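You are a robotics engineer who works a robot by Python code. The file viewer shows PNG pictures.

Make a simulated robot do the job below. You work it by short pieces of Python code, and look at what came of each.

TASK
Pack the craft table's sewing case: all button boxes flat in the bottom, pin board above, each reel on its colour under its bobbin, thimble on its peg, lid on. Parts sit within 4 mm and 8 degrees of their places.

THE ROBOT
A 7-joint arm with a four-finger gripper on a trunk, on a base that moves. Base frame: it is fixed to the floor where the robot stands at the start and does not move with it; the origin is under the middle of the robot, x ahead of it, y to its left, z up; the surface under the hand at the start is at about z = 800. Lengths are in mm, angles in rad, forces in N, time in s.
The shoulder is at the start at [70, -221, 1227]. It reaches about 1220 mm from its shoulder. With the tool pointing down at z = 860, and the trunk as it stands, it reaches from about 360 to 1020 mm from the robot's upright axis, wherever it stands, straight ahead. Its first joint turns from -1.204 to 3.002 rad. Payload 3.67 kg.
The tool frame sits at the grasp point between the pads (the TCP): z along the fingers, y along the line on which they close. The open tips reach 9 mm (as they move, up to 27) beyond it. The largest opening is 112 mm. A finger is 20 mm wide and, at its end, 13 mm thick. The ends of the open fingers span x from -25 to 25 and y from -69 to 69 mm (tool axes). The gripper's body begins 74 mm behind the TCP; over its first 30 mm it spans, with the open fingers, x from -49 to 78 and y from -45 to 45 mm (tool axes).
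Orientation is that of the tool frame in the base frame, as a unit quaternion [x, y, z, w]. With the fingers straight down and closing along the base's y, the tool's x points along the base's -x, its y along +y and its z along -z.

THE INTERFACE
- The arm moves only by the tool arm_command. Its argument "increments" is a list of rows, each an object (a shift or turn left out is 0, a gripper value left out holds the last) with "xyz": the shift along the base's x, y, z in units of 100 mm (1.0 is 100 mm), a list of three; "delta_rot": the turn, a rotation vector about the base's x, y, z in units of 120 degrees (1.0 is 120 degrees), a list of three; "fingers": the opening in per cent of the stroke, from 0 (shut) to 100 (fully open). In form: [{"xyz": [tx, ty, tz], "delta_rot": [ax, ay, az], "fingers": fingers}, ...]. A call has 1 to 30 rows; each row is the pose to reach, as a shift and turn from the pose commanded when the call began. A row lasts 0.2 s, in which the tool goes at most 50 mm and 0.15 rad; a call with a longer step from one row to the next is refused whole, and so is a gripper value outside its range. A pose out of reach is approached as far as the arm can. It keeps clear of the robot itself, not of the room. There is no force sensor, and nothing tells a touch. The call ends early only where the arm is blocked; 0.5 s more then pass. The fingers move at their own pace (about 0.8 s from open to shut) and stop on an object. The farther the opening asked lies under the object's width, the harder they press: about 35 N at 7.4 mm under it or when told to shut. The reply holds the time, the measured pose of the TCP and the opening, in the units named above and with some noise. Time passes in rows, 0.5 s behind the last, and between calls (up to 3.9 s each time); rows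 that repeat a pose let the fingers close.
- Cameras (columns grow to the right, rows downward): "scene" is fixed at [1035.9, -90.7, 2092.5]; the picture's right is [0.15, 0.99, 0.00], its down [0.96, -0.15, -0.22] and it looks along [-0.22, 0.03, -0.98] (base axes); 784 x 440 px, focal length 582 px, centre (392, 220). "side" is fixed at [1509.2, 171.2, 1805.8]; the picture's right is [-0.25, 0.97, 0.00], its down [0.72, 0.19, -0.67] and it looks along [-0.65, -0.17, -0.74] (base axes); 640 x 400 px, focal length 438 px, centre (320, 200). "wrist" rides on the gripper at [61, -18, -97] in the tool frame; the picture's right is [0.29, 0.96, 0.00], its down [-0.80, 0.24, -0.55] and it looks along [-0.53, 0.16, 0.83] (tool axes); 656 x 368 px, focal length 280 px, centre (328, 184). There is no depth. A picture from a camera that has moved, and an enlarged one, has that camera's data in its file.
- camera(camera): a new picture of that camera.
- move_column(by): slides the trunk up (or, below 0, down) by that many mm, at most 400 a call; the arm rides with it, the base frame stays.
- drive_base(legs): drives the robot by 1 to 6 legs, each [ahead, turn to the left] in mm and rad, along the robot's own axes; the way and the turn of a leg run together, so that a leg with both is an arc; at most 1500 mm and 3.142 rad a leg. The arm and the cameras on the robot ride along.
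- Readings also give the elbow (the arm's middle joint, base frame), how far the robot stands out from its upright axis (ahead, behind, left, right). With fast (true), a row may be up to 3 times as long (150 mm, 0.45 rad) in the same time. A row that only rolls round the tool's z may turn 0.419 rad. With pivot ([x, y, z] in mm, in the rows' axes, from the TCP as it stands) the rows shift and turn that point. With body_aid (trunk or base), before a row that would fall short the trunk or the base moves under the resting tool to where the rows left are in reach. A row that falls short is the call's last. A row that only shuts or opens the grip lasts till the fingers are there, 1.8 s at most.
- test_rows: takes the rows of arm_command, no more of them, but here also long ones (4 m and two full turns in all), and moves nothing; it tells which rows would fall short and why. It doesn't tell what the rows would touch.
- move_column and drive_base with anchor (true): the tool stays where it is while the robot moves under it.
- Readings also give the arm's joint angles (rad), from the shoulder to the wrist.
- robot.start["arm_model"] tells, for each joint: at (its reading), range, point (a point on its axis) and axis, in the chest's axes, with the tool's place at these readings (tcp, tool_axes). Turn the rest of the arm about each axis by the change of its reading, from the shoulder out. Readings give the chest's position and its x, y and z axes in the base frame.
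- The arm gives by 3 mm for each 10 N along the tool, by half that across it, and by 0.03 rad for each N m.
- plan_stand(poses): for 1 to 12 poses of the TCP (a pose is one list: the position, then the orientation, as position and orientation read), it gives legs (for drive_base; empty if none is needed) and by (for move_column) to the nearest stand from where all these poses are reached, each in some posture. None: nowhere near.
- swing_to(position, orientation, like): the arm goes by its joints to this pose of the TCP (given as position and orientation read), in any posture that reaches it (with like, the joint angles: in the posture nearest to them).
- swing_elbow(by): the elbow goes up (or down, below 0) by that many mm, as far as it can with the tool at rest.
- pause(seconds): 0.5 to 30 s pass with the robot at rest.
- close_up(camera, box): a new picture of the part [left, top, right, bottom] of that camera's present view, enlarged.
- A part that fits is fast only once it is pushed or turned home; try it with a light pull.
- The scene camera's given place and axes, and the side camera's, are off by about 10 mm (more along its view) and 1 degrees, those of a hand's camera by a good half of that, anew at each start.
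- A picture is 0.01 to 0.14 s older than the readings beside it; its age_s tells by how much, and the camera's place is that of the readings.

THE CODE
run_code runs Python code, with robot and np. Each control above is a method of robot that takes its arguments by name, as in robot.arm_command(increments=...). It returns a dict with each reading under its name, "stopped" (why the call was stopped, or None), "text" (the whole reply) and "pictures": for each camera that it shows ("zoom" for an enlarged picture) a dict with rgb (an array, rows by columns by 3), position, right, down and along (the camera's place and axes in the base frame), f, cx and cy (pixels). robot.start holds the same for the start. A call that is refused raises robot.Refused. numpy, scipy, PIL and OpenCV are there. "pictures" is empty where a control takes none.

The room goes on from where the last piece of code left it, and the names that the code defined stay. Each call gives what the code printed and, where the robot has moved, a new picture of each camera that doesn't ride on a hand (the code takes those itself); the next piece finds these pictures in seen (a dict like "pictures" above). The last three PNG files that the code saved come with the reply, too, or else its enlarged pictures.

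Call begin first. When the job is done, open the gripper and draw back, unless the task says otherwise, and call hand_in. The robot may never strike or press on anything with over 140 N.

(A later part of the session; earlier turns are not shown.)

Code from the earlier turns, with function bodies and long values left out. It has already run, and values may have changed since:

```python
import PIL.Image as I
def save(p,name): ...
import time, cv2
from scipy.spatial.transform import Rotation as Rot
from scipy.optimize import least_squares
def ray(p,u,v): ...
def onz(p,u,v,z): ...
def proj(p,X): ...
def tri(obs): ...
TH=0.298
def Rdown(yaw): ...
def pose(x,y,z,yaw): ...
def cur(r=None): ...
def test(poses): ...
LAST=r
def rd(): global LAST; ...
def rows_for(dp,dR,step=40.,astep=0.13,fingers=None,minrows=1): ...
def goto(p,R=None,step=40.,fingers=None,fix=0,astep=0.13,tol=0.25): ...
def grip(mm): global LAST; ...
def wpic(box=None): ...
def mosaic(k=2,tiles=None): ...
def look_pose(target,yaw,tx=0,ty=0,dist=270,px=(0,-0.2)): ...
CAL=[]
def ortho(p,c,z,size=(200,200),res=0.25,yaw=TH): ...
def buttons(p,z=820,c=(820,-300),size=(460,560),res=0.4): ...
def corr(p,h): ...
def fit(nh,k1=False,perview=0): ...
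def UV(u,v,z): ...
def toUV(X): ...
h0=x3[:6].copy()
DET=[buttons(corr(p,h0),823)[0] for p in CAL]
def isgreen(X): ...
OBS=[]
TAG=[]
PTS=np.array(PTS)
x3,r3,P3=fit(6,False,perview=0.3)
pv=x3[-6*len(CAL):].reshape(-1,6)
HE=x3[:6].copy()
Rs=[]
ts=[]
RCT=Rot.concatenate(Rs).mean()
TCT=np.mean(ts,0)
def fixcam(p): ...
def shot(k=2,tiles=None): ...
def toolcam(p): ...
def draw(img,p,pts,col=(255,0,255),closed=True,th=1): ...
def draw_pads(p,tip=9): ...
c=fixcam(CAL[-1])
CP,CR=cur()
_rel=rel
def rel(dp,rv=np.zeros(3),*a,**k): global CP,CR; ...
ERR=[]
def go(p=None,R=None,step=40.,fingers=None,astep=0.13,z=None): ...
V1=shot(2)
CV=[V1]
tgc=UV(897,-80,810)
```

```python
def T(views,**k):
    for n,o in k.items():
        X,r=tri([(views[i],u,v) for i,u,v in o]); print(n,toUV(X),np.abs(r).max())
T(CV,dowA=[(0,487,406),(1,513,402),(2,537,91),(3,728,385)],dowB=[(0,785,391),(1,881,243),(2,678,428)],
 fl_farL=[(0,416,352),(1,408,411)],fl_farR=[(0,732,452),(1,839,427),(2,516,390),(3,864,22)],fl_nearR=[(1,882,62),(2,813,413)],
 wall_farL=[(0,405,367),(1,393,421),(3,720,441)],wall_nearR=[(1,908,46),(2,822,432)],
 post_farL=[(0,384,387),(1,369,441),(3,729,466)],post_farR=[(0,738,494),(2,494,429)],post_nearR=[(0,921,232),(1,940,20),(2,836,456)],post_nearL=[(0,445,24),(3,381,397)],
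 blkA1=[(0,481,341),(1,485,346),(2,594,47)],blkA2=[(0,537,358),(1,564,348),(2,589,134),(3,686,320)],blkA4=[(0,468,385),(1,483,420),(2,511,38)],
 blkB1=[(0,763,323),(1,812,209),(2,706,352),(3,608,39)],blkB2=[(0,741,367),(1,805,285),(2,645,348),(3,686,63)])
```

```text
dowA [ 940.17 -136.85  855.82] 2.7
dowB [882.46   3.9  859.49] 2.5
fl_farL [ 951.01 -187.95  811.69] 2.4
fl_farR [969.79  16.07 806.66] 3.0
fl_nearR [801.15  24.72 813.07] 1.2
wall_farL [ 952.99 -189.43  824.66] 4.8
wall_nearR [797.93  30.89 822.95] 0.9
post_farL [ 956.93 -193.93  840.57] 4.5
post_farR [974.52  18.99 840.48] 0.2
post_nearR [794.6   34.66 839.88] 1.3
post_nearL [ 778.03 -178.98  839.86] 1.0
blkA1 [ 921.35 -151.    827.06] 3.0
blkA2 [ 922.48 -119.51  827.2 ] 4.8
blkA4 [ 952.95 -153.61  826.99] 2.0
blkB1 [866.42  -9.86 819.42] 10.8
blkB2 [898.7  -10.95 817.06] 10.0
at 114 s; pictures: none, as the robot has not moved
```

```python
from scipy.ndimage import map_coordinates, gaussian_filter
def Tf(x,y,z,yaw,rx=0,ry=0):
    M=np.eye(4); M[:3,:3]=(Rot.from_rotvec([rx,ry,0])*Rot.from_euler('z',yaw)).as_matrix(); M[:3,3]=[x,y,z]; return M
def ap(M,X): return np.asarray(X,float)@M[:3,:3].T+M[:3,3]
def Mtool(p):
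    M=np.eye(4); M[:3,:3]=p['Rt'].as_matrix(); M[:3,3]=p['tcp']; return M
def tipz(gap): return 27-18*(gap/112.)**2.2
def finger_boxes(p):
    if 'Rt' not in p: return []
    g=p['gap']/2; t=tipz(p['gap']); M=Mtool(p); B=[]
    for s in (-1,1):
        ys=sorted([s*(g-0.7),s*(g+15)]); y2=sorted([s*(min(g,g*0.55+5)-3),s*(g+22)])
        for a,b in ((3.5,26.5),(-26.5,-3.5)):
            B.append((M,[a,ys[0],t-30],[b,ys[1],t+1.5]))
        B.append((M,[-29,ys[0],t-55],[29,ys[1],t-30]))
        B.append((M,[-31,min(ys[0],s*(g+22)),t-70],[31,max(ys[1],s*(g+22)),t-50]))
        B.append((M,[-29,y2[0],-95],[29,y2[1],t-66]))
    return B
def occluded(o,X,boxes,eps=0.6):
    occ=np.zeros(len(X),bool)
    for M,lo,hi in boxes:
        Mi=np.linalg.inv(M); a=ap(Mi,o); b=ap(Mi,X); d=b-a; d[np.abs(d)<1e-9]=1e-9
        t1=(np.array(lo)+0.05-a)/d; t2=(np.array(hi)-0.05-a)/d
        tn=np.minimum(t1,t2).max(1); tf=np.maximum(t1,t2).min(1); L=np.linalg.norm(d,axis=1)
        occ|=(tn<tf)&(tf>0)&(tn<1-eps/L)&(tn>0)
    return occ
def seg(a,b,ds=3.,m=2.):
    a=np.array(a,float);b=np.array(b,float); return a,b,ds,m
def sample_segs(segs,ns=None):
    X=[];D=[];N=[]
    for k,(a,b) in enumerate(segs):
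        a=np.array(a,float);b=np.array(b,float);L=np.linalg.norm(b-a)
        n=ns[k] if ns is not None else max(2,int(L/3)); N.append(n)
        m=min(2.0,L/4)/L; t=np.linspace(m,1-m,n)[:,None]; X.append(a+(b-a)*t); D.append(np.tile((b-a)/L,(n,1)))
    return np.vstack(X),np.vstack(D),N
def circ(c,r,n=32):
    t=np.arange(n)*2*np.pi/n
    return np.array(c,float)+r*np.c_[np.cos(t),np.sin(t),0*t],np.c_[-np.sin(t),np.cos(t),0*t]
def smooth(p):
    if '_s' not in p: p['_s']=cv2.GaussianBlur(np.sqrt(p['rgb'].astype('f4')/255)*255,(0,0),0.8)
    return p['_s']
def search(p,X,D,w,thr=2.0):
    im=smooth(p); uv=proj(p,X); t=proj(p,X+D*0.1)-uv; t/=np.linalg.norm(t,axis=1)[:,None]+1e-12; n=np.c_[-t[:,1],t[:,0]]
    s=np.arange(-w-1,w+1.01,0.5); prof=0
    for o in (-2,0,2):
        q=uv[:,None]+n[:,None]*s[None,:,None]+t[:,None]*o-0.5
        prof=prof+cv2.remap(im,q[...,0].astype('f4'),q[...,1].astype('f4'),cv2.INTER_LINEAR)/3
    g=np.linalg.norm(prof[:,2:]-prof[:,:-2],axis=2); s=s[1:-1]
    loc=(g[:,1:-1]>=g[:,:-2])&(g[:,1:-1]>=g[:,2:])
    sc=g[:,1:-1]*loc*np.exp(-0.5*(s[1:-1]/w)**2*1.5); k=sc.argmax(1)+1; i=np.arange(len(X))
    a,b,c=g[i,k-1],g[i,k],g[i,k+1]; off=s[k]+0.5*np.clip(0.5*(a-c)/(a-2*b+c-1e-9),-1,1)
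    H,W=im.shape[:2]
    ok=(sc.max(1)>thr)&(uv[:,0]>w+3)&(uv[:,0]<W-w-3)&(uv[:,1]>w+3)&(uv[:,1]<H-w-3)&(((X-p['position'])@p['along'])>5)
    return uv+n*off[:,None],n,ok,b
def efit(views,model,x0,free=None,ws=(10,6,4,3),pv=0,sig=None,occ=None,thr=2.0,verbose=True):
    """model(x,view)->(X,D,boxes). free: indices. pv: allow per-view pose corrections with that prior weight"""
    x=np.array(x0,float); free=np.arange(len(x)) if free is None else np.array(free); nv=len(views); H=np.zeros((nv,6)); xi=x.copy()
    sc=np.array([1e-3]*3+[1]*3)
    for w in ws:
        meas=[]
        for v,h in zip(views,H):
            c=corr(v,h*sc) if pv else v; smooth(v); c['_s']=v['_s']
            X,D,B=model(x,c); vis=~occluded(c['position'],X,list(B)+finger_boxes(v)+(occ or []))
            q,n,ok,st=search(c,X,D,w,thr); ok&=vis; meas.append((q[ok],n[ok],ok,np.minimum(1,st[ok]/12)**0.5))
        def res(y,parts=False):
            xx=x.copy(); xx[free]=y[:len(free)]; r=[]
            HH=y[len(free):].reshape(-1,6) if pv else H
            for v,h,(q,n,ok,wt) in zip(views,HH,meas):
                c=corr(v,h*sc) if pv else v
                r.append(((proj(c,model(xx,c)[0][ok])-q)*n).sum(1)*(1 if parts else wt))
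            if parts: return r
            if pv: r.append(np.repeat(HH.ravel()*pv/3,9))
            if sig is not None: r.append(np.repeat(((xx-xi)/np.array(sig))[free]/3,9))
            return np.concatenate(r)
        s=least_squares(res,np.r_[x[free],H.ravel() if pv else []],loss='cauchy' if w<=6 else 'soft_l1',f_scale=max(0.6,w/5),x_scale='jac',max_nfev=30)
        x[free]=s.x[:len(free)]
        if pv: H=s.x[len(free):].reshape(-1,6)
    r=res(s.x,True)
    if verbose: print('  n',[len(a) for a in r],'med px',[round(float(np.median(np.abs(a))),2) if len(a) else None for a in r])
    return x,[corr(v,h*sc) if pv else v for v,h in zip(views,H)],H
def overlay(p,model,x,img=None,col=(255,0,255),occ=None):
    img=p['rgb'].copy() if img is None else img
    X,D,B=model(x,p); vis=~occluded(p['position'],X,list(B)+finger_boxes(p)+(occ or []))&(((X-p['position'])@p['along'])>5)
    for a in proj(p,X[vis])-0.5:
        if np.abs(a).max()<1e4: cv2.circle(img,tuple(int(b) for b in np.round(a*16)),14,col,-1,cv2.LINE_AA,4)
    return img
def rect(a0,a1,b0,b1,z): 
    P=[(a0,b0,z),(a1,b0,z),(a1,b1,z),(a0,b1,z)]; return [(P[i],P[(i+1)%4]) for i in range(4)]
_ns={}
def case_model(x,p=None):
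    cx,cy,yaw,A,Bh,t,zf,zw,zp,zb,hb,zd,rd_,pl,zpl,a1,b1,a2,b2=x
    M=Tf(cx,cy,0,yaw); S=rect(-A,A,-Bh,Bh,zf)+rect(-A,A,-Bh,Bh,zw); B=[]
    for s in (-1,1):
        S+=[((s*(A+t),-Bh,zw),(s*(A+t),Bh,zw)),((-A,s*(Bh+t),zw),(A,s*(Bh+t),zw))]
        B+=[(M,[min(s*A,s*(A+t)),-Bh-t,zf-5],[max(s*A,s*(A+t)),Bh+t,zw]),(M,[-A-t,min(s*Bh,s*(Bh+t)),zf-5],[A+t,max(s*Bh,s*(Bh+t)),zw])]
        for s2 in (-1,1):
            aa=sorted([s*A,s*(A+t)]);bb=sorted([s2*Bh,s2*(Bh+t)]); S+=rect(*aa,*bb,zp); B.append((M,[aa[0],bb[0],zw],[aa[1],bb[1],zp]))
    S+=rect(-A-pl,A+pl,-Bh-pl,Bh+pl,zpl)
    for a,b in ((a1,b1),(a2,b2)):
        S+=rect(a-hb,a+hb,b-hb,b+hb,zb); B+=[(M,[a-hb,b-hb,zf],[a+hb,b+hb,zb]),(M,[a-rd_,b-rd_,zb],[a+rd_,b+rd_,zd-6])]
    X,D,_ns['case']=sample_segs(S,_ns.get('case'))
    return ap(M,X),D@M[:3,:3].T,B
c=UV(876,-80,0)
xc=[c[0],c[1],TH-0.09,86.5,103.5,8,809,824,840,827,16,857,5,15,808,68,-51,0,85]
I.fromarray(overlay(CV[0],case_model,xc)).save('a.png');I.fromarray(overlay(CV[1],case_model,xc)).save('b.png')
```

```text
at 114 s; pictures: a.png, b.png
```

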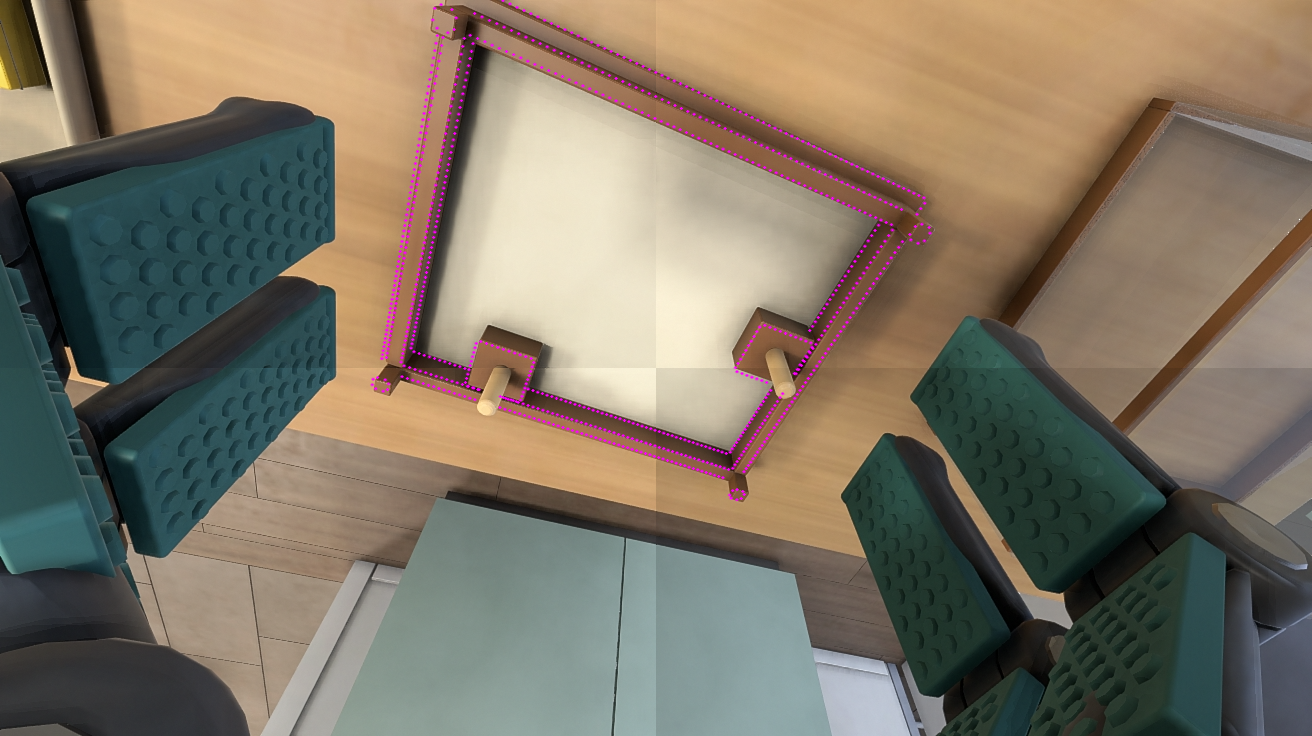

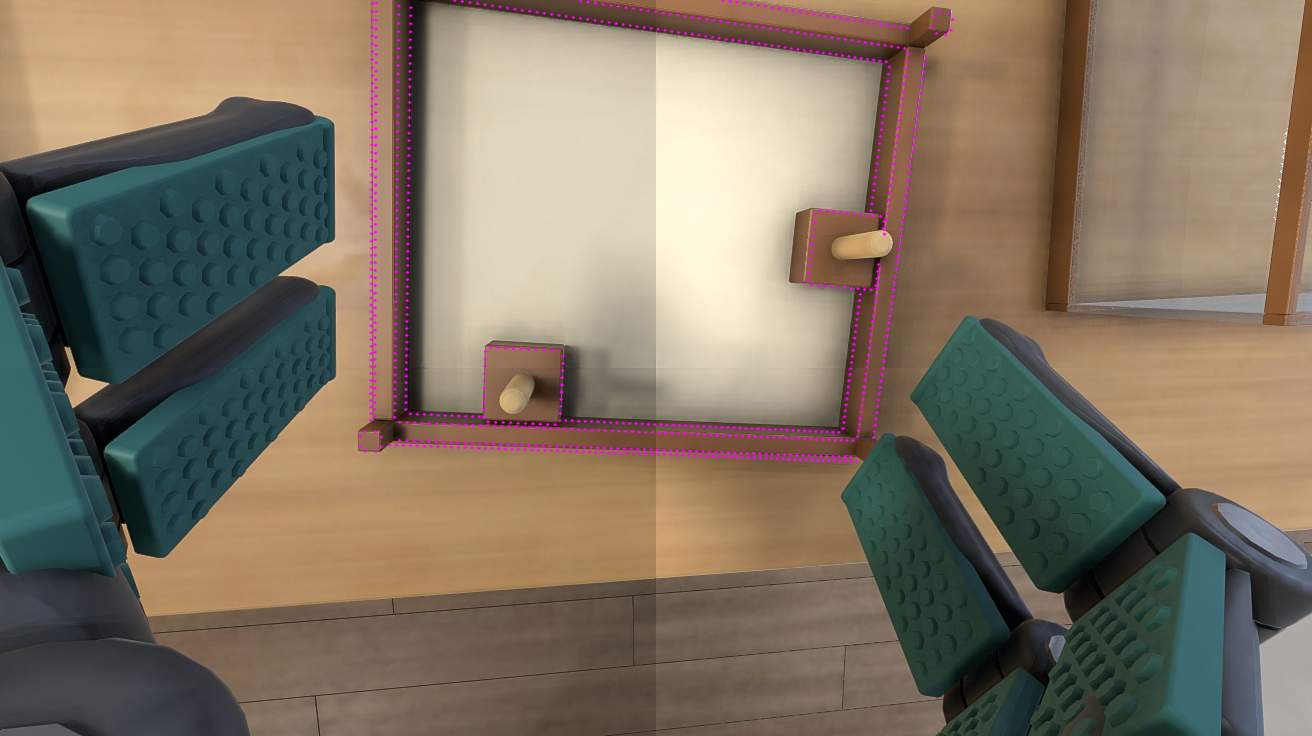

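```python
names='cx cy yaw A Bh t zf zw zp zb hb zd rd pl zpl a1 b1 a2 b2'.split()
free=[i for i,n in enumerate(names) if n not in('zd','rd')]
sig=np.ones(19)*3; sig[2]=0.05
xc2,CVc,H=efit(CV,case_model,xc,free,ws=(6,4,3,3),pv=0.5,sig=sig)
print({n:round(float(a),3) for n,a in zip(names,xc2)}); print(H)
for i,n in zip((0,1,2),'abc'): I.fromarray(overlay(CVc[i],case_model,xc2)[:520,330:1000]).resize((1340,1040)).save(n+'.png')
```

```text
n [885, 797, 683, 617] med px [0.29, 0.35, 0.29, 0.25]
{'cx': 860.989, 'cy': 180.096, 'yaw': 0.215, 'A': 85.687, 'Bh': 102.733, 't': 8.39, 'zf': 807.283, 'zw': 827.271, 'zp': 842.153, 'zb': 825.422, 'hb': 16.257, 'zd': 857.0, 'rd': 5.0, 'pl': 15.953, 'zpl': 805.002, 'a1': 67.515, 'b1': -50.687, 'a2': 0.096, 'b2': 84.785}
[[ 0.54 -4.9  -0.12  0.53 -0.11  0.07]
 [ 0.08  0.64 -1.14  0.45  0.68 -0.44]
 [ 1.01  1.22 -0.63 -0.46  0.43  0.27]
 [-1.45 -0.87  1.28 -1.03  0.91  0.37]]
at 114 s; pictures: a.png, b.png, c.png
```

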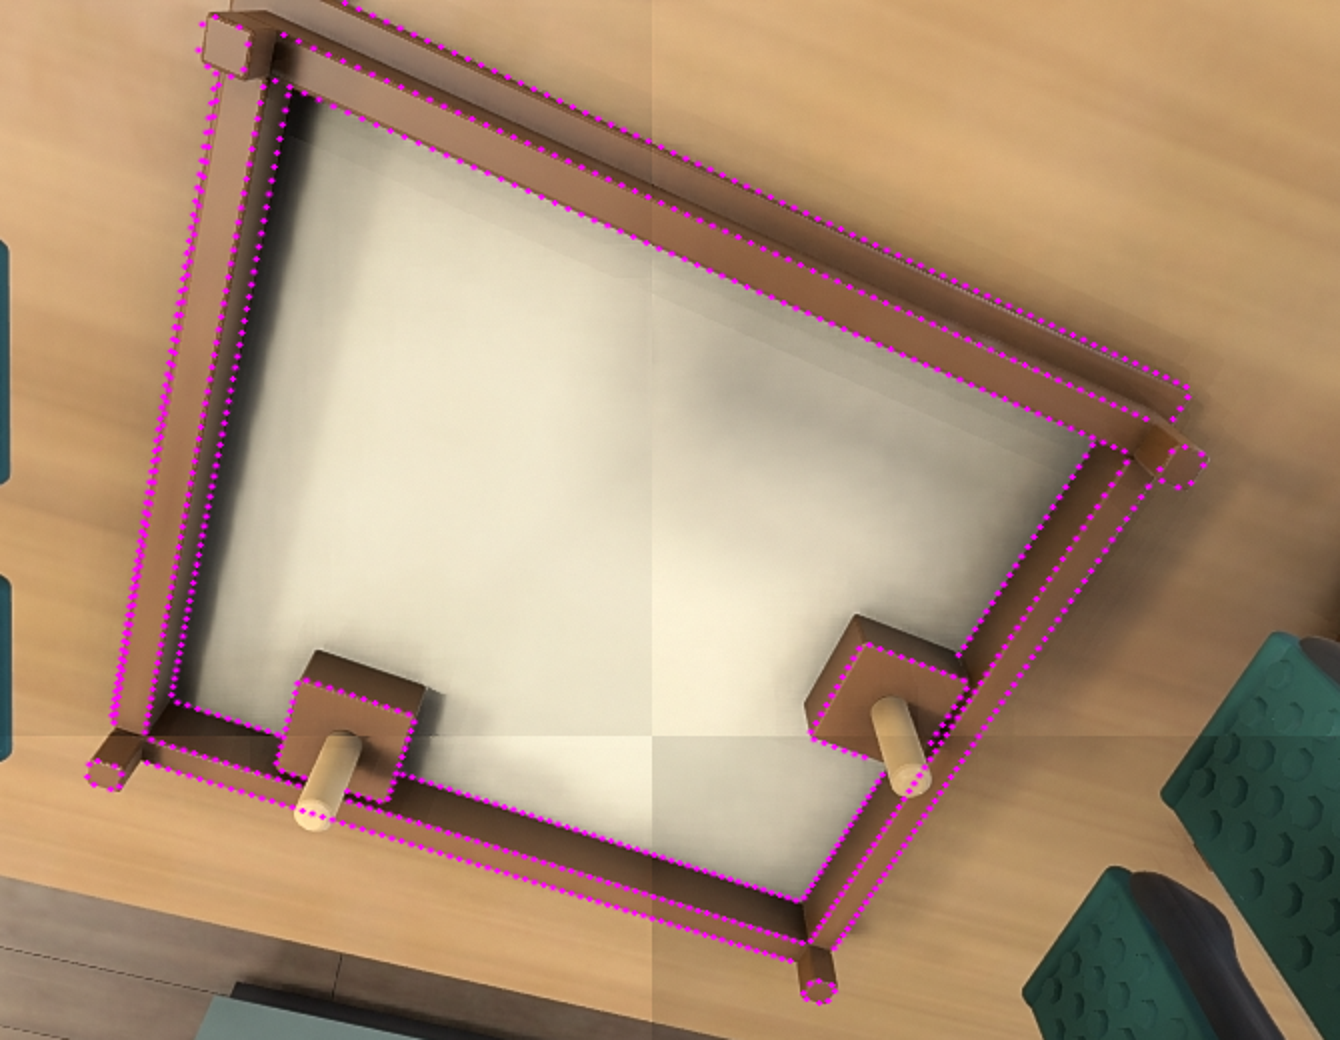

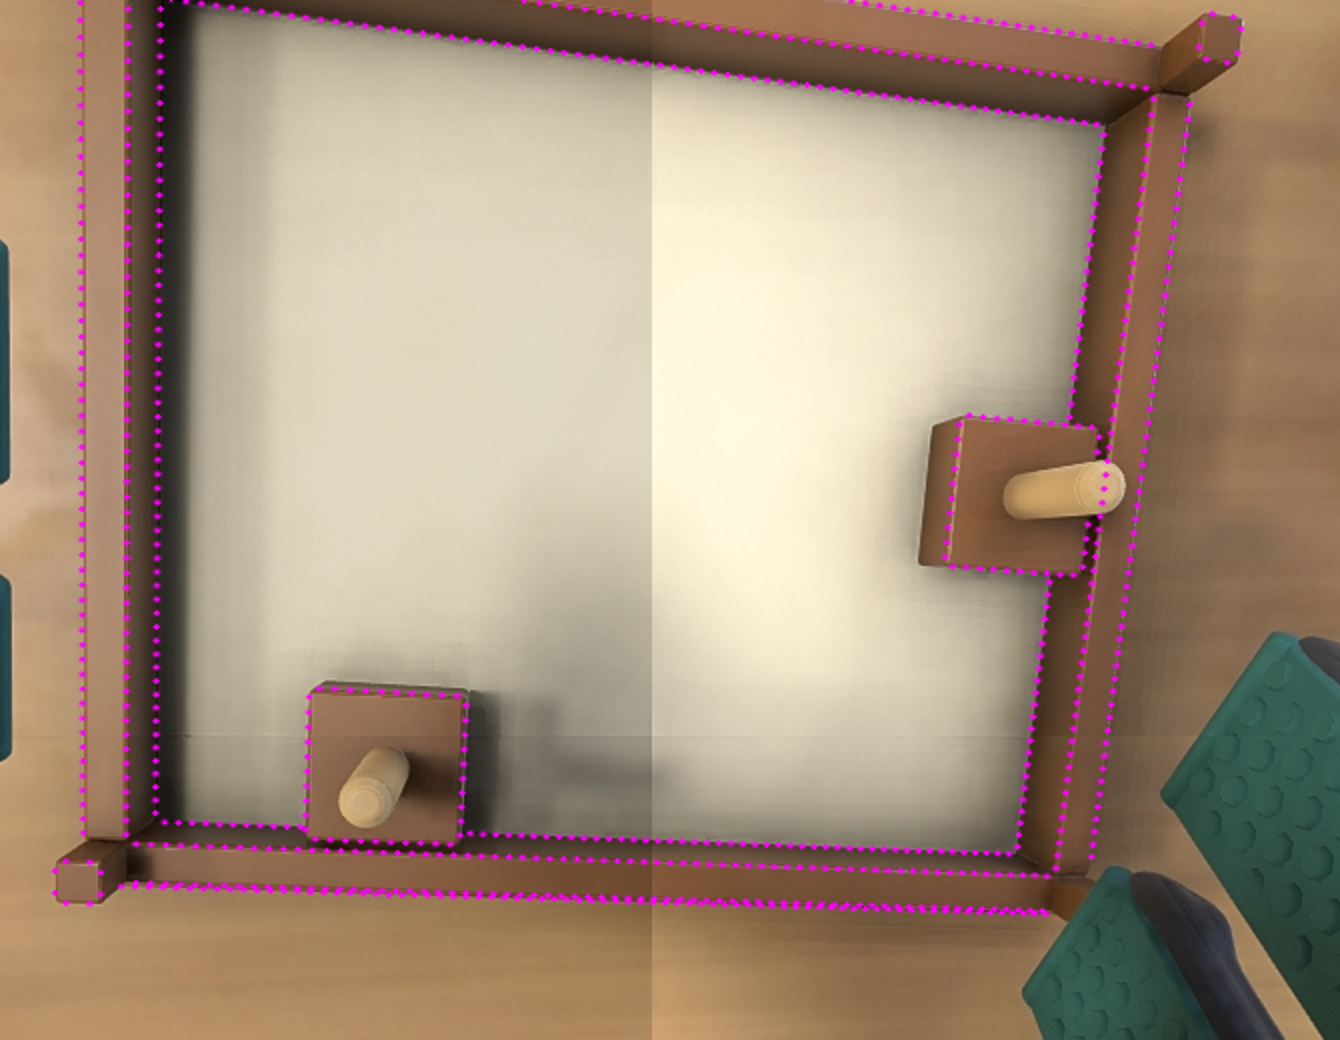

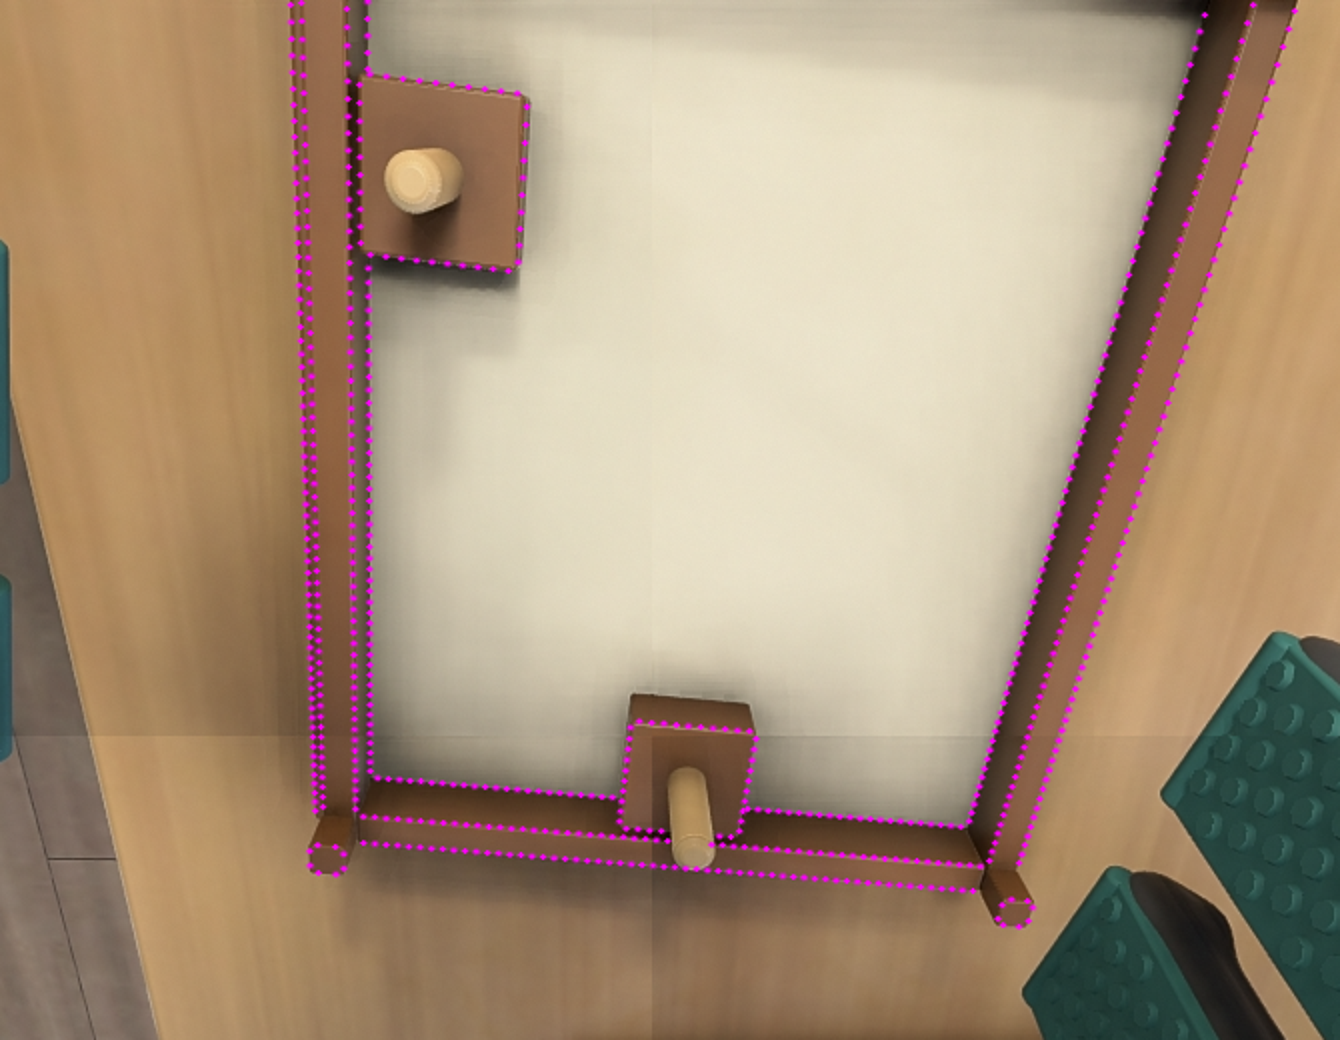

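```python
SH={'green':[(0,0),(-1,0),(-2,0),(0,1),(0,2)],'orange':[(0,0),(-1,0),(0,1)],'blue':[(0,0),(-1,0),(1,0),(0,1)],
'red':[(0,0),(-1,0),(1,0),(-1,1),(1,1)],'teal':[(0,0),(0,-1),(0,1)],'yellow':[(-1,-.5),(0,-.5),(0,.5),(1,.5)],'grey':[(-.5,-.5),(.5,-.5),(.5,.5),(-.5,.5)]}
freec={(a,b) for a in range(5) for b in range(6)}-{(4,1),(2,5)}
PL={}
for n,cs in SH.items():
    PL[n]={}
    for k in range(4):
        c=np.array(cs,float)
        for _ in range(k): c=np.c_[-c[:,1],c[:,0]]
        for (a,b) in freec:
            o=np.array([a,b])-c[0]; cells=frozenset(tuple(int(round(t)) for t in q) for q in c+o)
            if cells<=freec and cells not in PL[n]: PL[n][cells]=(k,tuple(o))
SOL=[]
def solve(rem,left,acc):
    if not rem: SOL.append(dict(acc)); return
    c=min(rem)
    for n in left:
        for cells,v in PL[n].items():
            if c in cells and cells<=rem: solve(rem-cells,left-{n},acc+[(n,(cells,v))])
solve(frozenset(freec),set(SH),[])
print(len(SOL))
L={'green':'V','orange':'L','blue':'T','red':'U','teal':'I','yellow':'S','grey':'O'}
for s in SOL:
    g=[['#']*6 for _ in range(5)]
    for n,(cells,v) in s.items():
        for a,b in cells: g[a][b]=L[n]
    print('\n'.join(' '.join(r) for r in g)); print({n:(v[1][0],tuple(float(t) for t in v[1][1])) for n,v in s.items()})
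go(UV(800,-150,1050),TH)
BV=[]
tgb=UV(775,-860,810)
for yaw,tx,ty,dist,px in [(TH-0.288,0,0.1,330,(0,-0.1)),(TH-1.7,0,0.0,330,(0,-0.1))]:
    p,R=look_pose(tgb,yaw,tx,ty,dist,px); print(toUV(p))
    assert p[2]>935
    print(go(p,R),LAST['joint angles']); BV.append(shot(2))
for i,n in enumerate('ab'): save(BV[i],n+'.png')
```

```text
1
T I I I O O
T T S S O O
T S S V L #
U U U V L L
U # U V V V
{'blue': (0, (1.0, 0.0)), 'teal': (0, (0.0, 2.0)), 'grey': (0, (0.5, 4.5)), 'yellow': (1, (1.5, 2.0)), 'green': (0, (4.0, 3.0)), 'orange': (0, (3.0, 4.0)), 'red': (3, (3.0, 1.0))}
[ 702.82 -866.56 1012.17]
[-1.88  3.91  4.93  0.69  2.02  3.98] [2.538, 0.866, -0.476, 1.379, -0.449, -0.922, -0.199]
[ 759.67 -770.09 1004.44]
[0.81 0.2  1.66 5.4  3.3  2.54] [2.337, 0.593, -0.555, 1.468, 0.08, -0.723, 0.976]
at 130 s; pictures: scene, side, a.png, b.png
```

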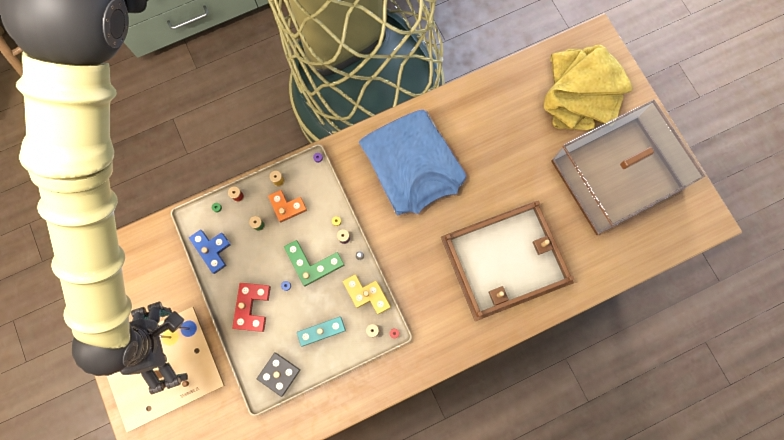

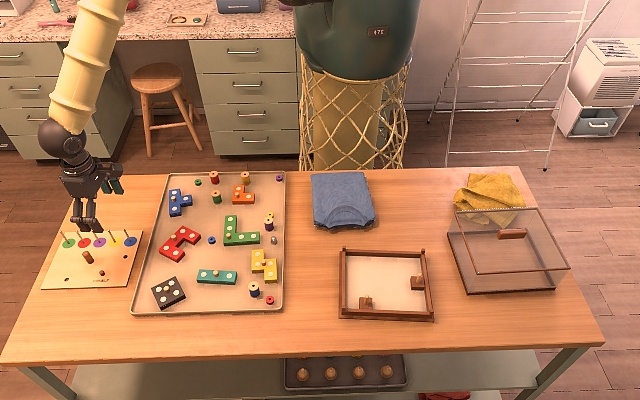

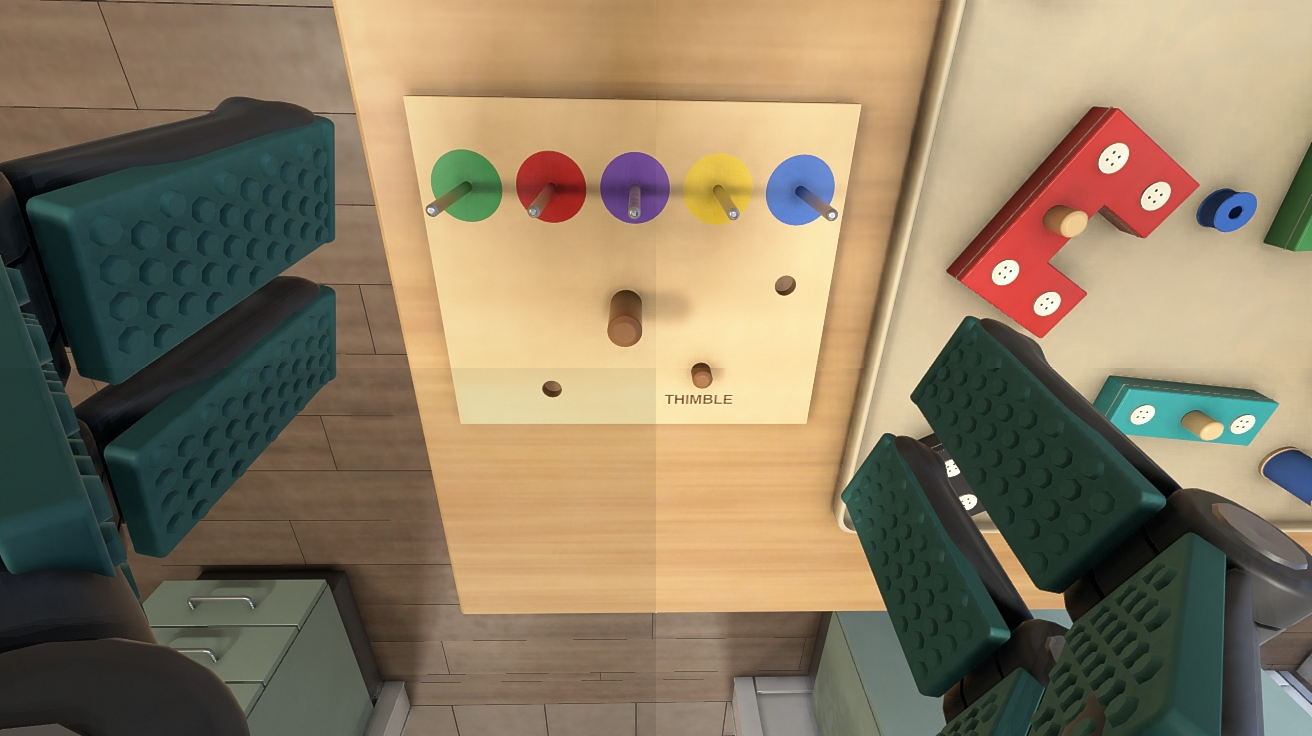

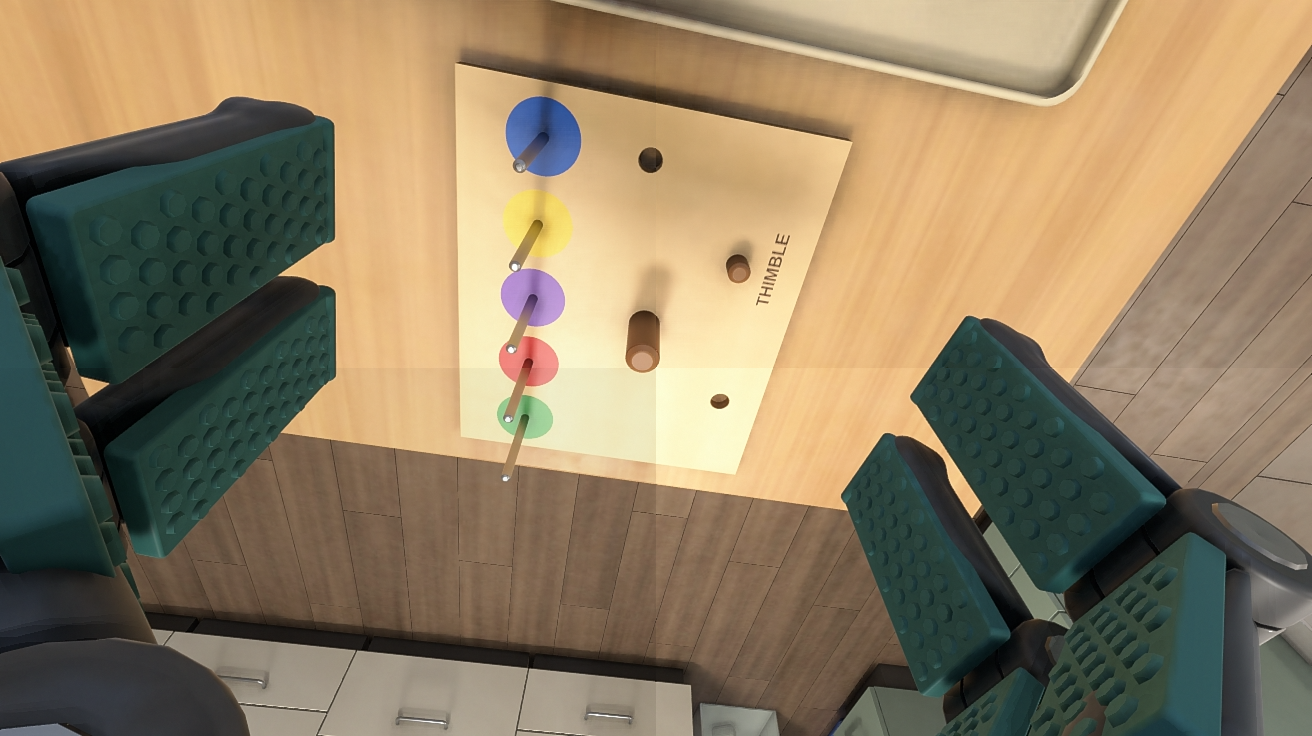

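```python
SOLN={n:v[1] for n,v in SOL[0].items()}
T(BV,c_nearL=[(0,404,96),(1,461,437)],c_nearR=[(0,861,104),(1,456,63)],c_farR=[(0,807,423),(1,852,141)],c_farL=[(0,459,423),(1,736,474)],
 holeB=[(0,785.5,285.5),(1,650.5,160)],holeA=[(0,552,389),(1,719.5,401)],handle=[(0,624.5,331),(1,642,358)],peg=[(0,702,379),(1,738,273)],
 pinG=[(0,431,211),(1,505,479)],pinR=[(0,534,212),(1,508,419)],pinP=[(0,634,213),(1,511,349)],pinY=[(0,733,214),(1,515,267)],pinB=[(0,832,215),(1,519,167)],
 cG=[(0,466,186),(1,525,416)],cB=[(0,800,190),(1,543,136)])
```

```text
c_nearL [ 668.22 -974.53  805.35] 1.1
c_nearR [ 668.12 -753.61  803.96] 1.2
c_farR [ 854.21 -753.4   805.86] 0.5
c_farL [ 856.34 -976.7   802.42] 0.2
holeB [ 761.38 -779.15  805.29] 0.5
holeA [ 829.3  -915.24  805.24] 0.1
handle [ 773.31 -869.32  842.04] 0.2
peg [ 815.93 -824.49  816.33] 0.3
pinG [ 709.39 -950.62  860.77] 0.3
pinR [ 709.46 -907.16  860.51] 0.5
pinP [ 709.41 -864.3   860.03] 0.4
pinY [ 709.46 -821.47  860.09] 0.7
pinB [ 709.33 -778.31  860.59] 0.9
cG [ 709.16 -951.24  803.38] 0.2
cB [ 709.04 -777.8   804.03] 0.3
at 130 s; pictures: none, as the robot has not moved
```

```python
def outline(cells):
    E={}
    for a,b in cells:
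        P=[(a-.5,b-.5),(a+.5,b-.5),(a+.5,b+.5),(a-.5,b+.5)]
        for i in range(4):
            e=(P[i],P[(i+1)%4])
            if (e[1],e[0]) in E: del E[(e[1],e[0])]
            else: E[e]=1
    nx={a:b for a,b in E}; s=next(iter(nx)); P=[s]
    while nx[P[-1]]!=s: P.append(nx[P[-1]])
    P=np.array(P,float); V=[];N=[]
    for i in range(len(P)):
        d0=P[i]-P[i-1]; d1=P[(i+1)%len(P)]-P[i]
        if abs(d0@d1)<0.5: V.append(P[i]); N.append(np.array([-d0[1],d0[0]])+np.array([-d1[1],d1[0]]))
    return np.array(V)*34,np.array(N)
OUT={n:outline(c) for n,c in SH.items()}
def cyl_sil(M,c,r,z0,z1,cam,n=6):
    o=ap(np.linalg.inv(M),cam); d=o[:2]-np.array(c); L=np.linalg.norm(d); d/=L; ph=np.arccos(min(0.999,r/L)); X=[]
    for s in (-1,1):
        e=np.array([d[0]*np.cos(ph)-s*d[1]*np.sin(ph),s*d[0]*np.sin(ph)+d[1]*np.cos(ph)])
        X.append(np.c_[np.tile(np.array(c)+r*e,(n,1)),np.linspace(z0,z1,n)])
    X=np.vstack(X); return X,np.tile([0,0,1.],(len(X),1))
def arc(M,c,r,cam,far=True,n=10,span=1.2):
    o=ap(np.linalg.inv(M),cam); d=o[:2]-np.array(c[:2]); t=np.arctan2(d[1],d[0])+(np.pi if far else 0)+np.linspace(-span,span,n)
    return np.array(c,float)+r*np.c_[np.cos(t),np.sin(t),0*t],np.c_[-np.sin(t),np.cos(t),0*t]
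def box_geo(n,M,dims,cam,bottom=True):
    ins,hh,rk,hk,rb,zb=dims
    V,N=OUT[n]; V=V+N*ins; S=[((*V[i],0),(*V[(i+1)%len(V)],0)) for i in range(len(V))]
    if bottom: S+=[((*V[i],-hh),(*V[(i+1)%len(V)],-hh)) for i in range(len(V))]
    X,D,_ns[n,bottom]=sample_segs(S,_ns.get((n,bottom))); Xs=[X];Ds=[D]
    for c in SH[n]:
        if c!=(0,0): a,b=circ((c[0]*34,c[1]*34,zb),rb,24); Xs.append(a);Ds.append(b)
    for a,b in (cyl_sil(M,(0,0),rk,2,hk-3,cam),arc(M,(0,0,0),rk,cam,False),arc(M,(0,0,hk-0.6),rk-0.6,cam,True)): Xs.append(a);Ds.append(b)
    B=[]; cs=set(SH[n]); h=17-ins
    for a,b in cs:
        B.append((M,[a*34-h,b*34-h,-hh],[a*34+h,b*34+h,0]))
        if (a+1,b) in cs: B.append((M,[a*34,b*34-h,-hh],[a*34+34,b*34+h,0]))
        if (a,b+1) in cs: B.append((M,[a*34-h,b*34,-hh],[a*34+h,b*34+34,0]))
    B.append((M,[-rk*.68,-rk*.68,0],[rk*.68,rk*.68,hk-1.5]))
    return ap(M,np.vstack(Xs)),np.vstack(Ds)@M[:3,:3].T,B
def box_model(n):
    return lambda x,p: box_geo(n,Tf(*x[:6]),x[6:12],p['position'])
CALc=[]
for c,a in zip(CAL,pv):
    q=fixcam(c); q=corr(q,a*[1e-3,1e-3,1e-3,1,1,1]); CALc.append(q)
def from_buttons(n,idx,cells):
    A=np.array(cells,float)*34; Bp=P3[idx,:2]; a=A-A.mean(0); b=Bp-Bp.mean(0)
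    yaw=np.arctan2((a[:,0]*b[:,1]-a[:,1]*b[:,0]).sum(),(a*b).sum()); R=Tf(0,0,0,yaw)[:2,:2]; t=Bp.mean(0)-R@A.mean(0)
    print(n,toUV([*t,0]),yaw-TH,np.abs(A@R.T+t-Bp).max()); return [t[0],t[1],822.,yaw,0,0]
BP={'grey':from_buttons('grey',[3,1,0,2],[(-.5,-.5),(-.5,.5),(.5,.5),(.5,-.5)][0:1]+[(.5,-.5),(.5,.5),(-.5,.5)]) }
BP['grey']=from_buttons('grey',[3,2,0,1],[(-.5,-.5),(.5,-.5),(.5,.5),(-.5,.5)])
BP['yellow']=from_buttons('yellow',[9,7,8,4],SH['yellow'])
BP['teal']=from_buttons('teal',[6,5],[(0,-1),(0,1)])
BP['red']=from_buttons('red',[13,11,12,10],[(-1,0),(1,0),(-1,1),(1,1)])
BP['green']=from_buttons('green',[24,25,22,23],[(-1,0),(-2,0),(0,1),(0,2)])
BP['orange']=from_buttons('orange',[21,20],[(-1,0),(0,1)])
BP['blue']=from_buttons('blue',[26,18,19],[(-1,0),(1,0),(0,1)])
for n,vs in (('teal',[0,1,2,3,7,12,13,16]),('red',[2,6,7,8,12,16,17]),('orange',[6,10,11,18,21])):
    x0=BP[n]+[0.8,18,6,18,7.3,0.6]
    x,vv,H=efit([CALc[i] for i in vs],box_model(n),x0,[0,1,2,3,6,7,8,9,10,11],ws=(8,5,3,3),pv=1)
    print(n,x)
    if n=='teal': I.fromarray(overlay(vv[6],box_model(n),x)).save('a.png')
    if n=='red': I.fromarray(overlay(vv[2],box_model(n),x)).save('b.png')
```

```text
grey [ 884.36 -636.77    0.  ] -0.3522464912896096 41.915489439526255
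grey [ 884.36 -636.77    0.  ] -1.0292634254625277 0.02340931420275183
yellow [ 810.78 -395.4     0.  ] 0.04994407771117215 0.07983090189190989
teal [ 841.37 -517.94    0.  ] -0.10458160481269757 0.047360349773839516
red [ 718.69 -648.99    0.  ] -0.5450127404604509 0.05281025638805659
green [ 718.47 -497.26    0.  ] 0.05078984283794219 0.07980965797798945
orange [ 561.44 -487.71    0.  ] -0.009379908998134234 0.029368515994974587
blue [ 570.12 -677.19    0.  ] 0.19062508540987194 0.05191149329402833
  n [195, 199, 206, 205, 184, 205, 206, 205] med px [0.08, 0.11, 0.1, 0.1, 0.11, 0.15, 0.12, 0.15]
teal [ 956.53 -248.01  820.69    0.19    0.      0.      0.79   16.62    6.33   16.06    7.      1.9 ]
  n [307, 311, 319, 320, 214, 215, 321] med px [0.13, 0.22, 0.12, 0.13, 0.24, 0.21, 0.16]
red [ 877.9  -409.57  821.08   -0.25    0.      0.      1.03   17.41    6.33   15.77    7.01    1.45]
  n [191, 208, 207, 172, 207] med px [0.18, 0.13, 0.15, 0.26, 0.13]
orange [ 680.   -301.32  821.13    0.29    0.      0.      0.82   16.64    6.32   16.28    6.96    1.75]
at 130 s; pictures: a.png, b.png
```

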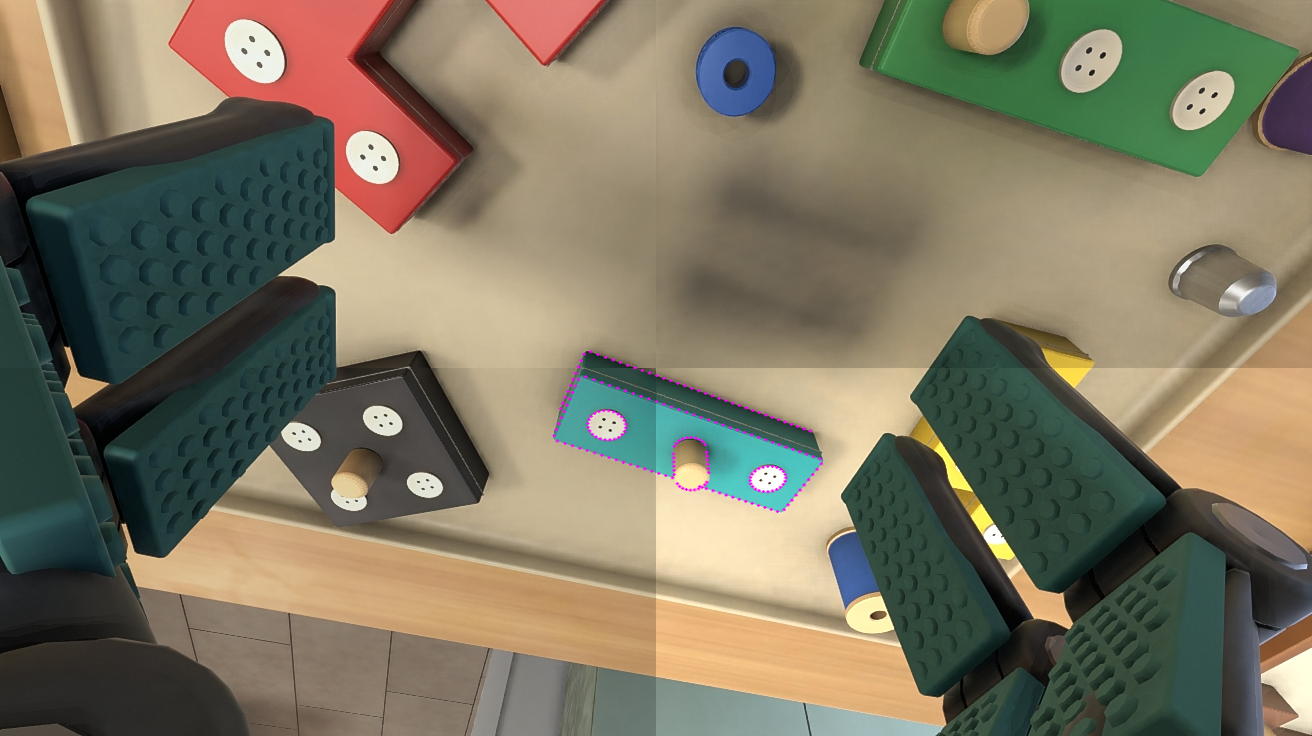

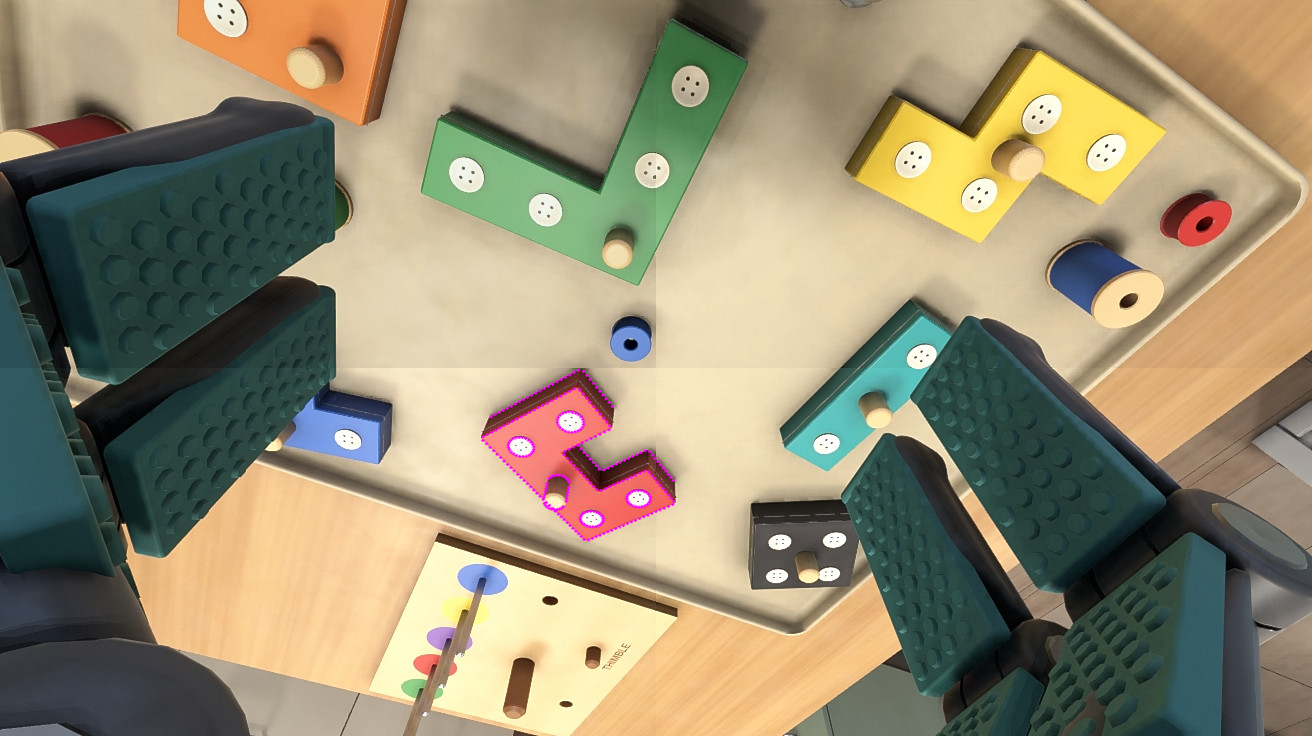

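```python
BD=[0.9,17.5,6.35,16,7.0,1.6]
print(go(UV(800,-520,1000),TH))
FV={}
for g in (60,40,28,20,12):
    grip(g); rd(); FV[g]=shot(2); print(FV[g]['gap'])
def pad_model(x,p):
    g=p['gap']/2+x[1]; t=x[0]; S=[]
    for s in (-1,1):
        for a,b in ((5,25),(-25,-5)):
            S+=[((a+2,s*g+x[2],t),(b-2,s*g+x[2],t))]
    X,D,_=sample_segs(S,[10]*4); return X,D,[]
ims=[]
for g in (60,28,20,12):
    p=FV[g]; ims.append(draw_pads(p,tipz(p['gap']))[100:600,380:930])
I.fromarray(np.vstack([np.hstack(ims[:2]),np.hstack(ims[2:])])).save('a.png')
```

```text
[0.78 0.89 2.8  1.38 4.25 3.04]
59.9
40.5
28.0
19.9
11.8
at 140 s; pictures: scene, side, a.png
```

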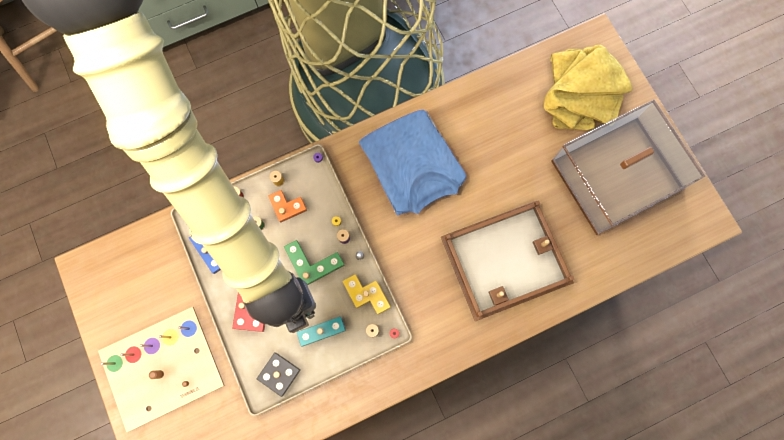

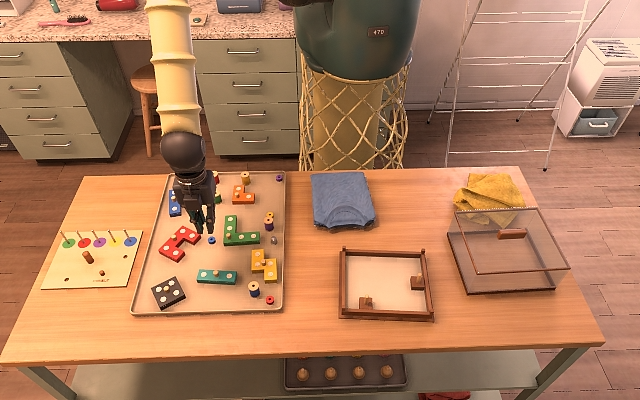

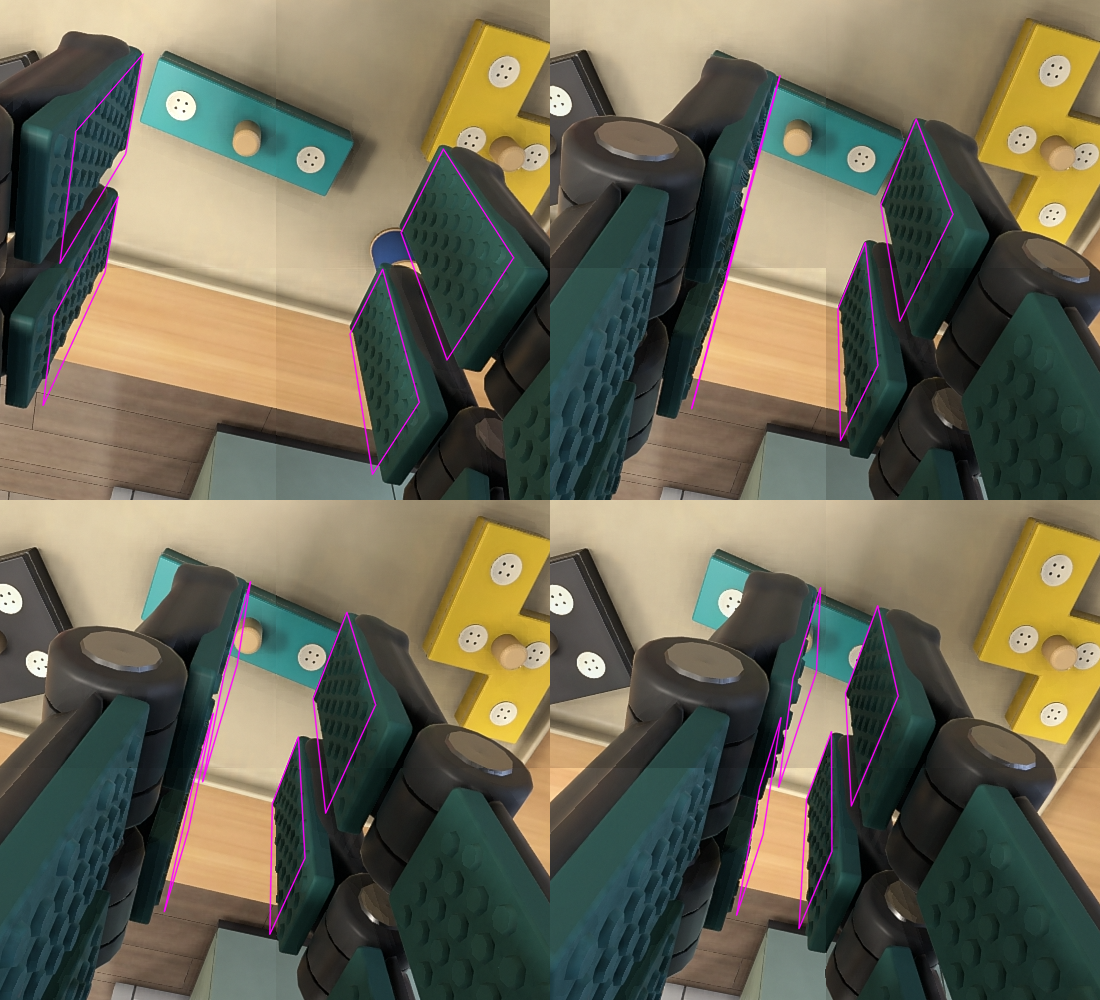

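```python
E_=np.array(ERR)[:,3:]; print(E_.mean(0),E_.std(0))
CP=CP+np.median(E_[:,:3],0); CR=Rot.from_rotvec(E_[:,3:].mean(0)/1000)*CR; ERR.clear()
def box_fit(n,views,x0,free=(0,1,2,3),ws=(12,6,3,3),sig=(20,20,0.7,0.3,0.05,0.05),**k):
    x,_,_=efit(views,box_model(n),list(x0[:6])+BD,list(free),ws=ws,sig=list(sig)+[1]*6,**k); return x[:6]
def tool_at(X,yaw,off):
    "TCP position that puts tool point off at world X"
    R=Rdown(yaw) if np.isscalar(yaw) else yaw
    return np.asarray(X,float)-R.apply(off)
def in_tool(p,X): return p['Rt'].inv().apply(np.asarray(X,float)-p['tcp'])
ZT=821.2
for n in BP: BP[n]=np.array(BP[n],float); BP[n][2]=ZT
GO=np.array([15,0,30.4])
def hover_box(n,yaw,open_=30):
    X=BP[n][:3]
    if CP[2]<930: go(z=930)
    go(tool_at(X+[0,0,max(85,0)],yaw,GO),yaw,fingers=open_/1.118)
    p=shot(2); x=box_fit(n,[p],BP[n],ws=(20,10,5,3)); print(n,'moved',x-BP[n]); BP[n]=x
    im1=overlay(p,box_model(n),list(x)+BD)
    if np.linalg.norm(x[:2]-X[:2])>8: I.fromarray(im1).save('a.png'); raise RuntimeError('far')
    print(go(tool_at(x[:3]+[0,0,24],yaw,GO),yaw,step=25))
    p=shot(2); x=box_fit(n,[p],x,ws=(10,5,3)); print('knob in tool',in_tool(p,x[:3]),x-BP[n])
    I.fromarray(overlay(p,box_model(n),list(x)+BD)).save('a.png')
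    return p,x
p,x=hover_box('teal',BP['teal'][3])
```

```text
[0.7  0.55 2.49 0.99 1.96 0.14] [1.02 1.47 1.   2.7  1.72 2.32]
  n [182] med px [0.25]
teal moved [-0.41  0.25 -0.17  0.    0.    0.  ]
[ 1.02 -0.35 -0.33  1.99  0.19  2.93]
  n [135] med px [0.33]
knob in tool [13.74 -0.38 52.98] [ 0.56 -2.15 -0.14 -0.    0.    0.  ]
at 145 s; pictures: scene, side, a.png
```

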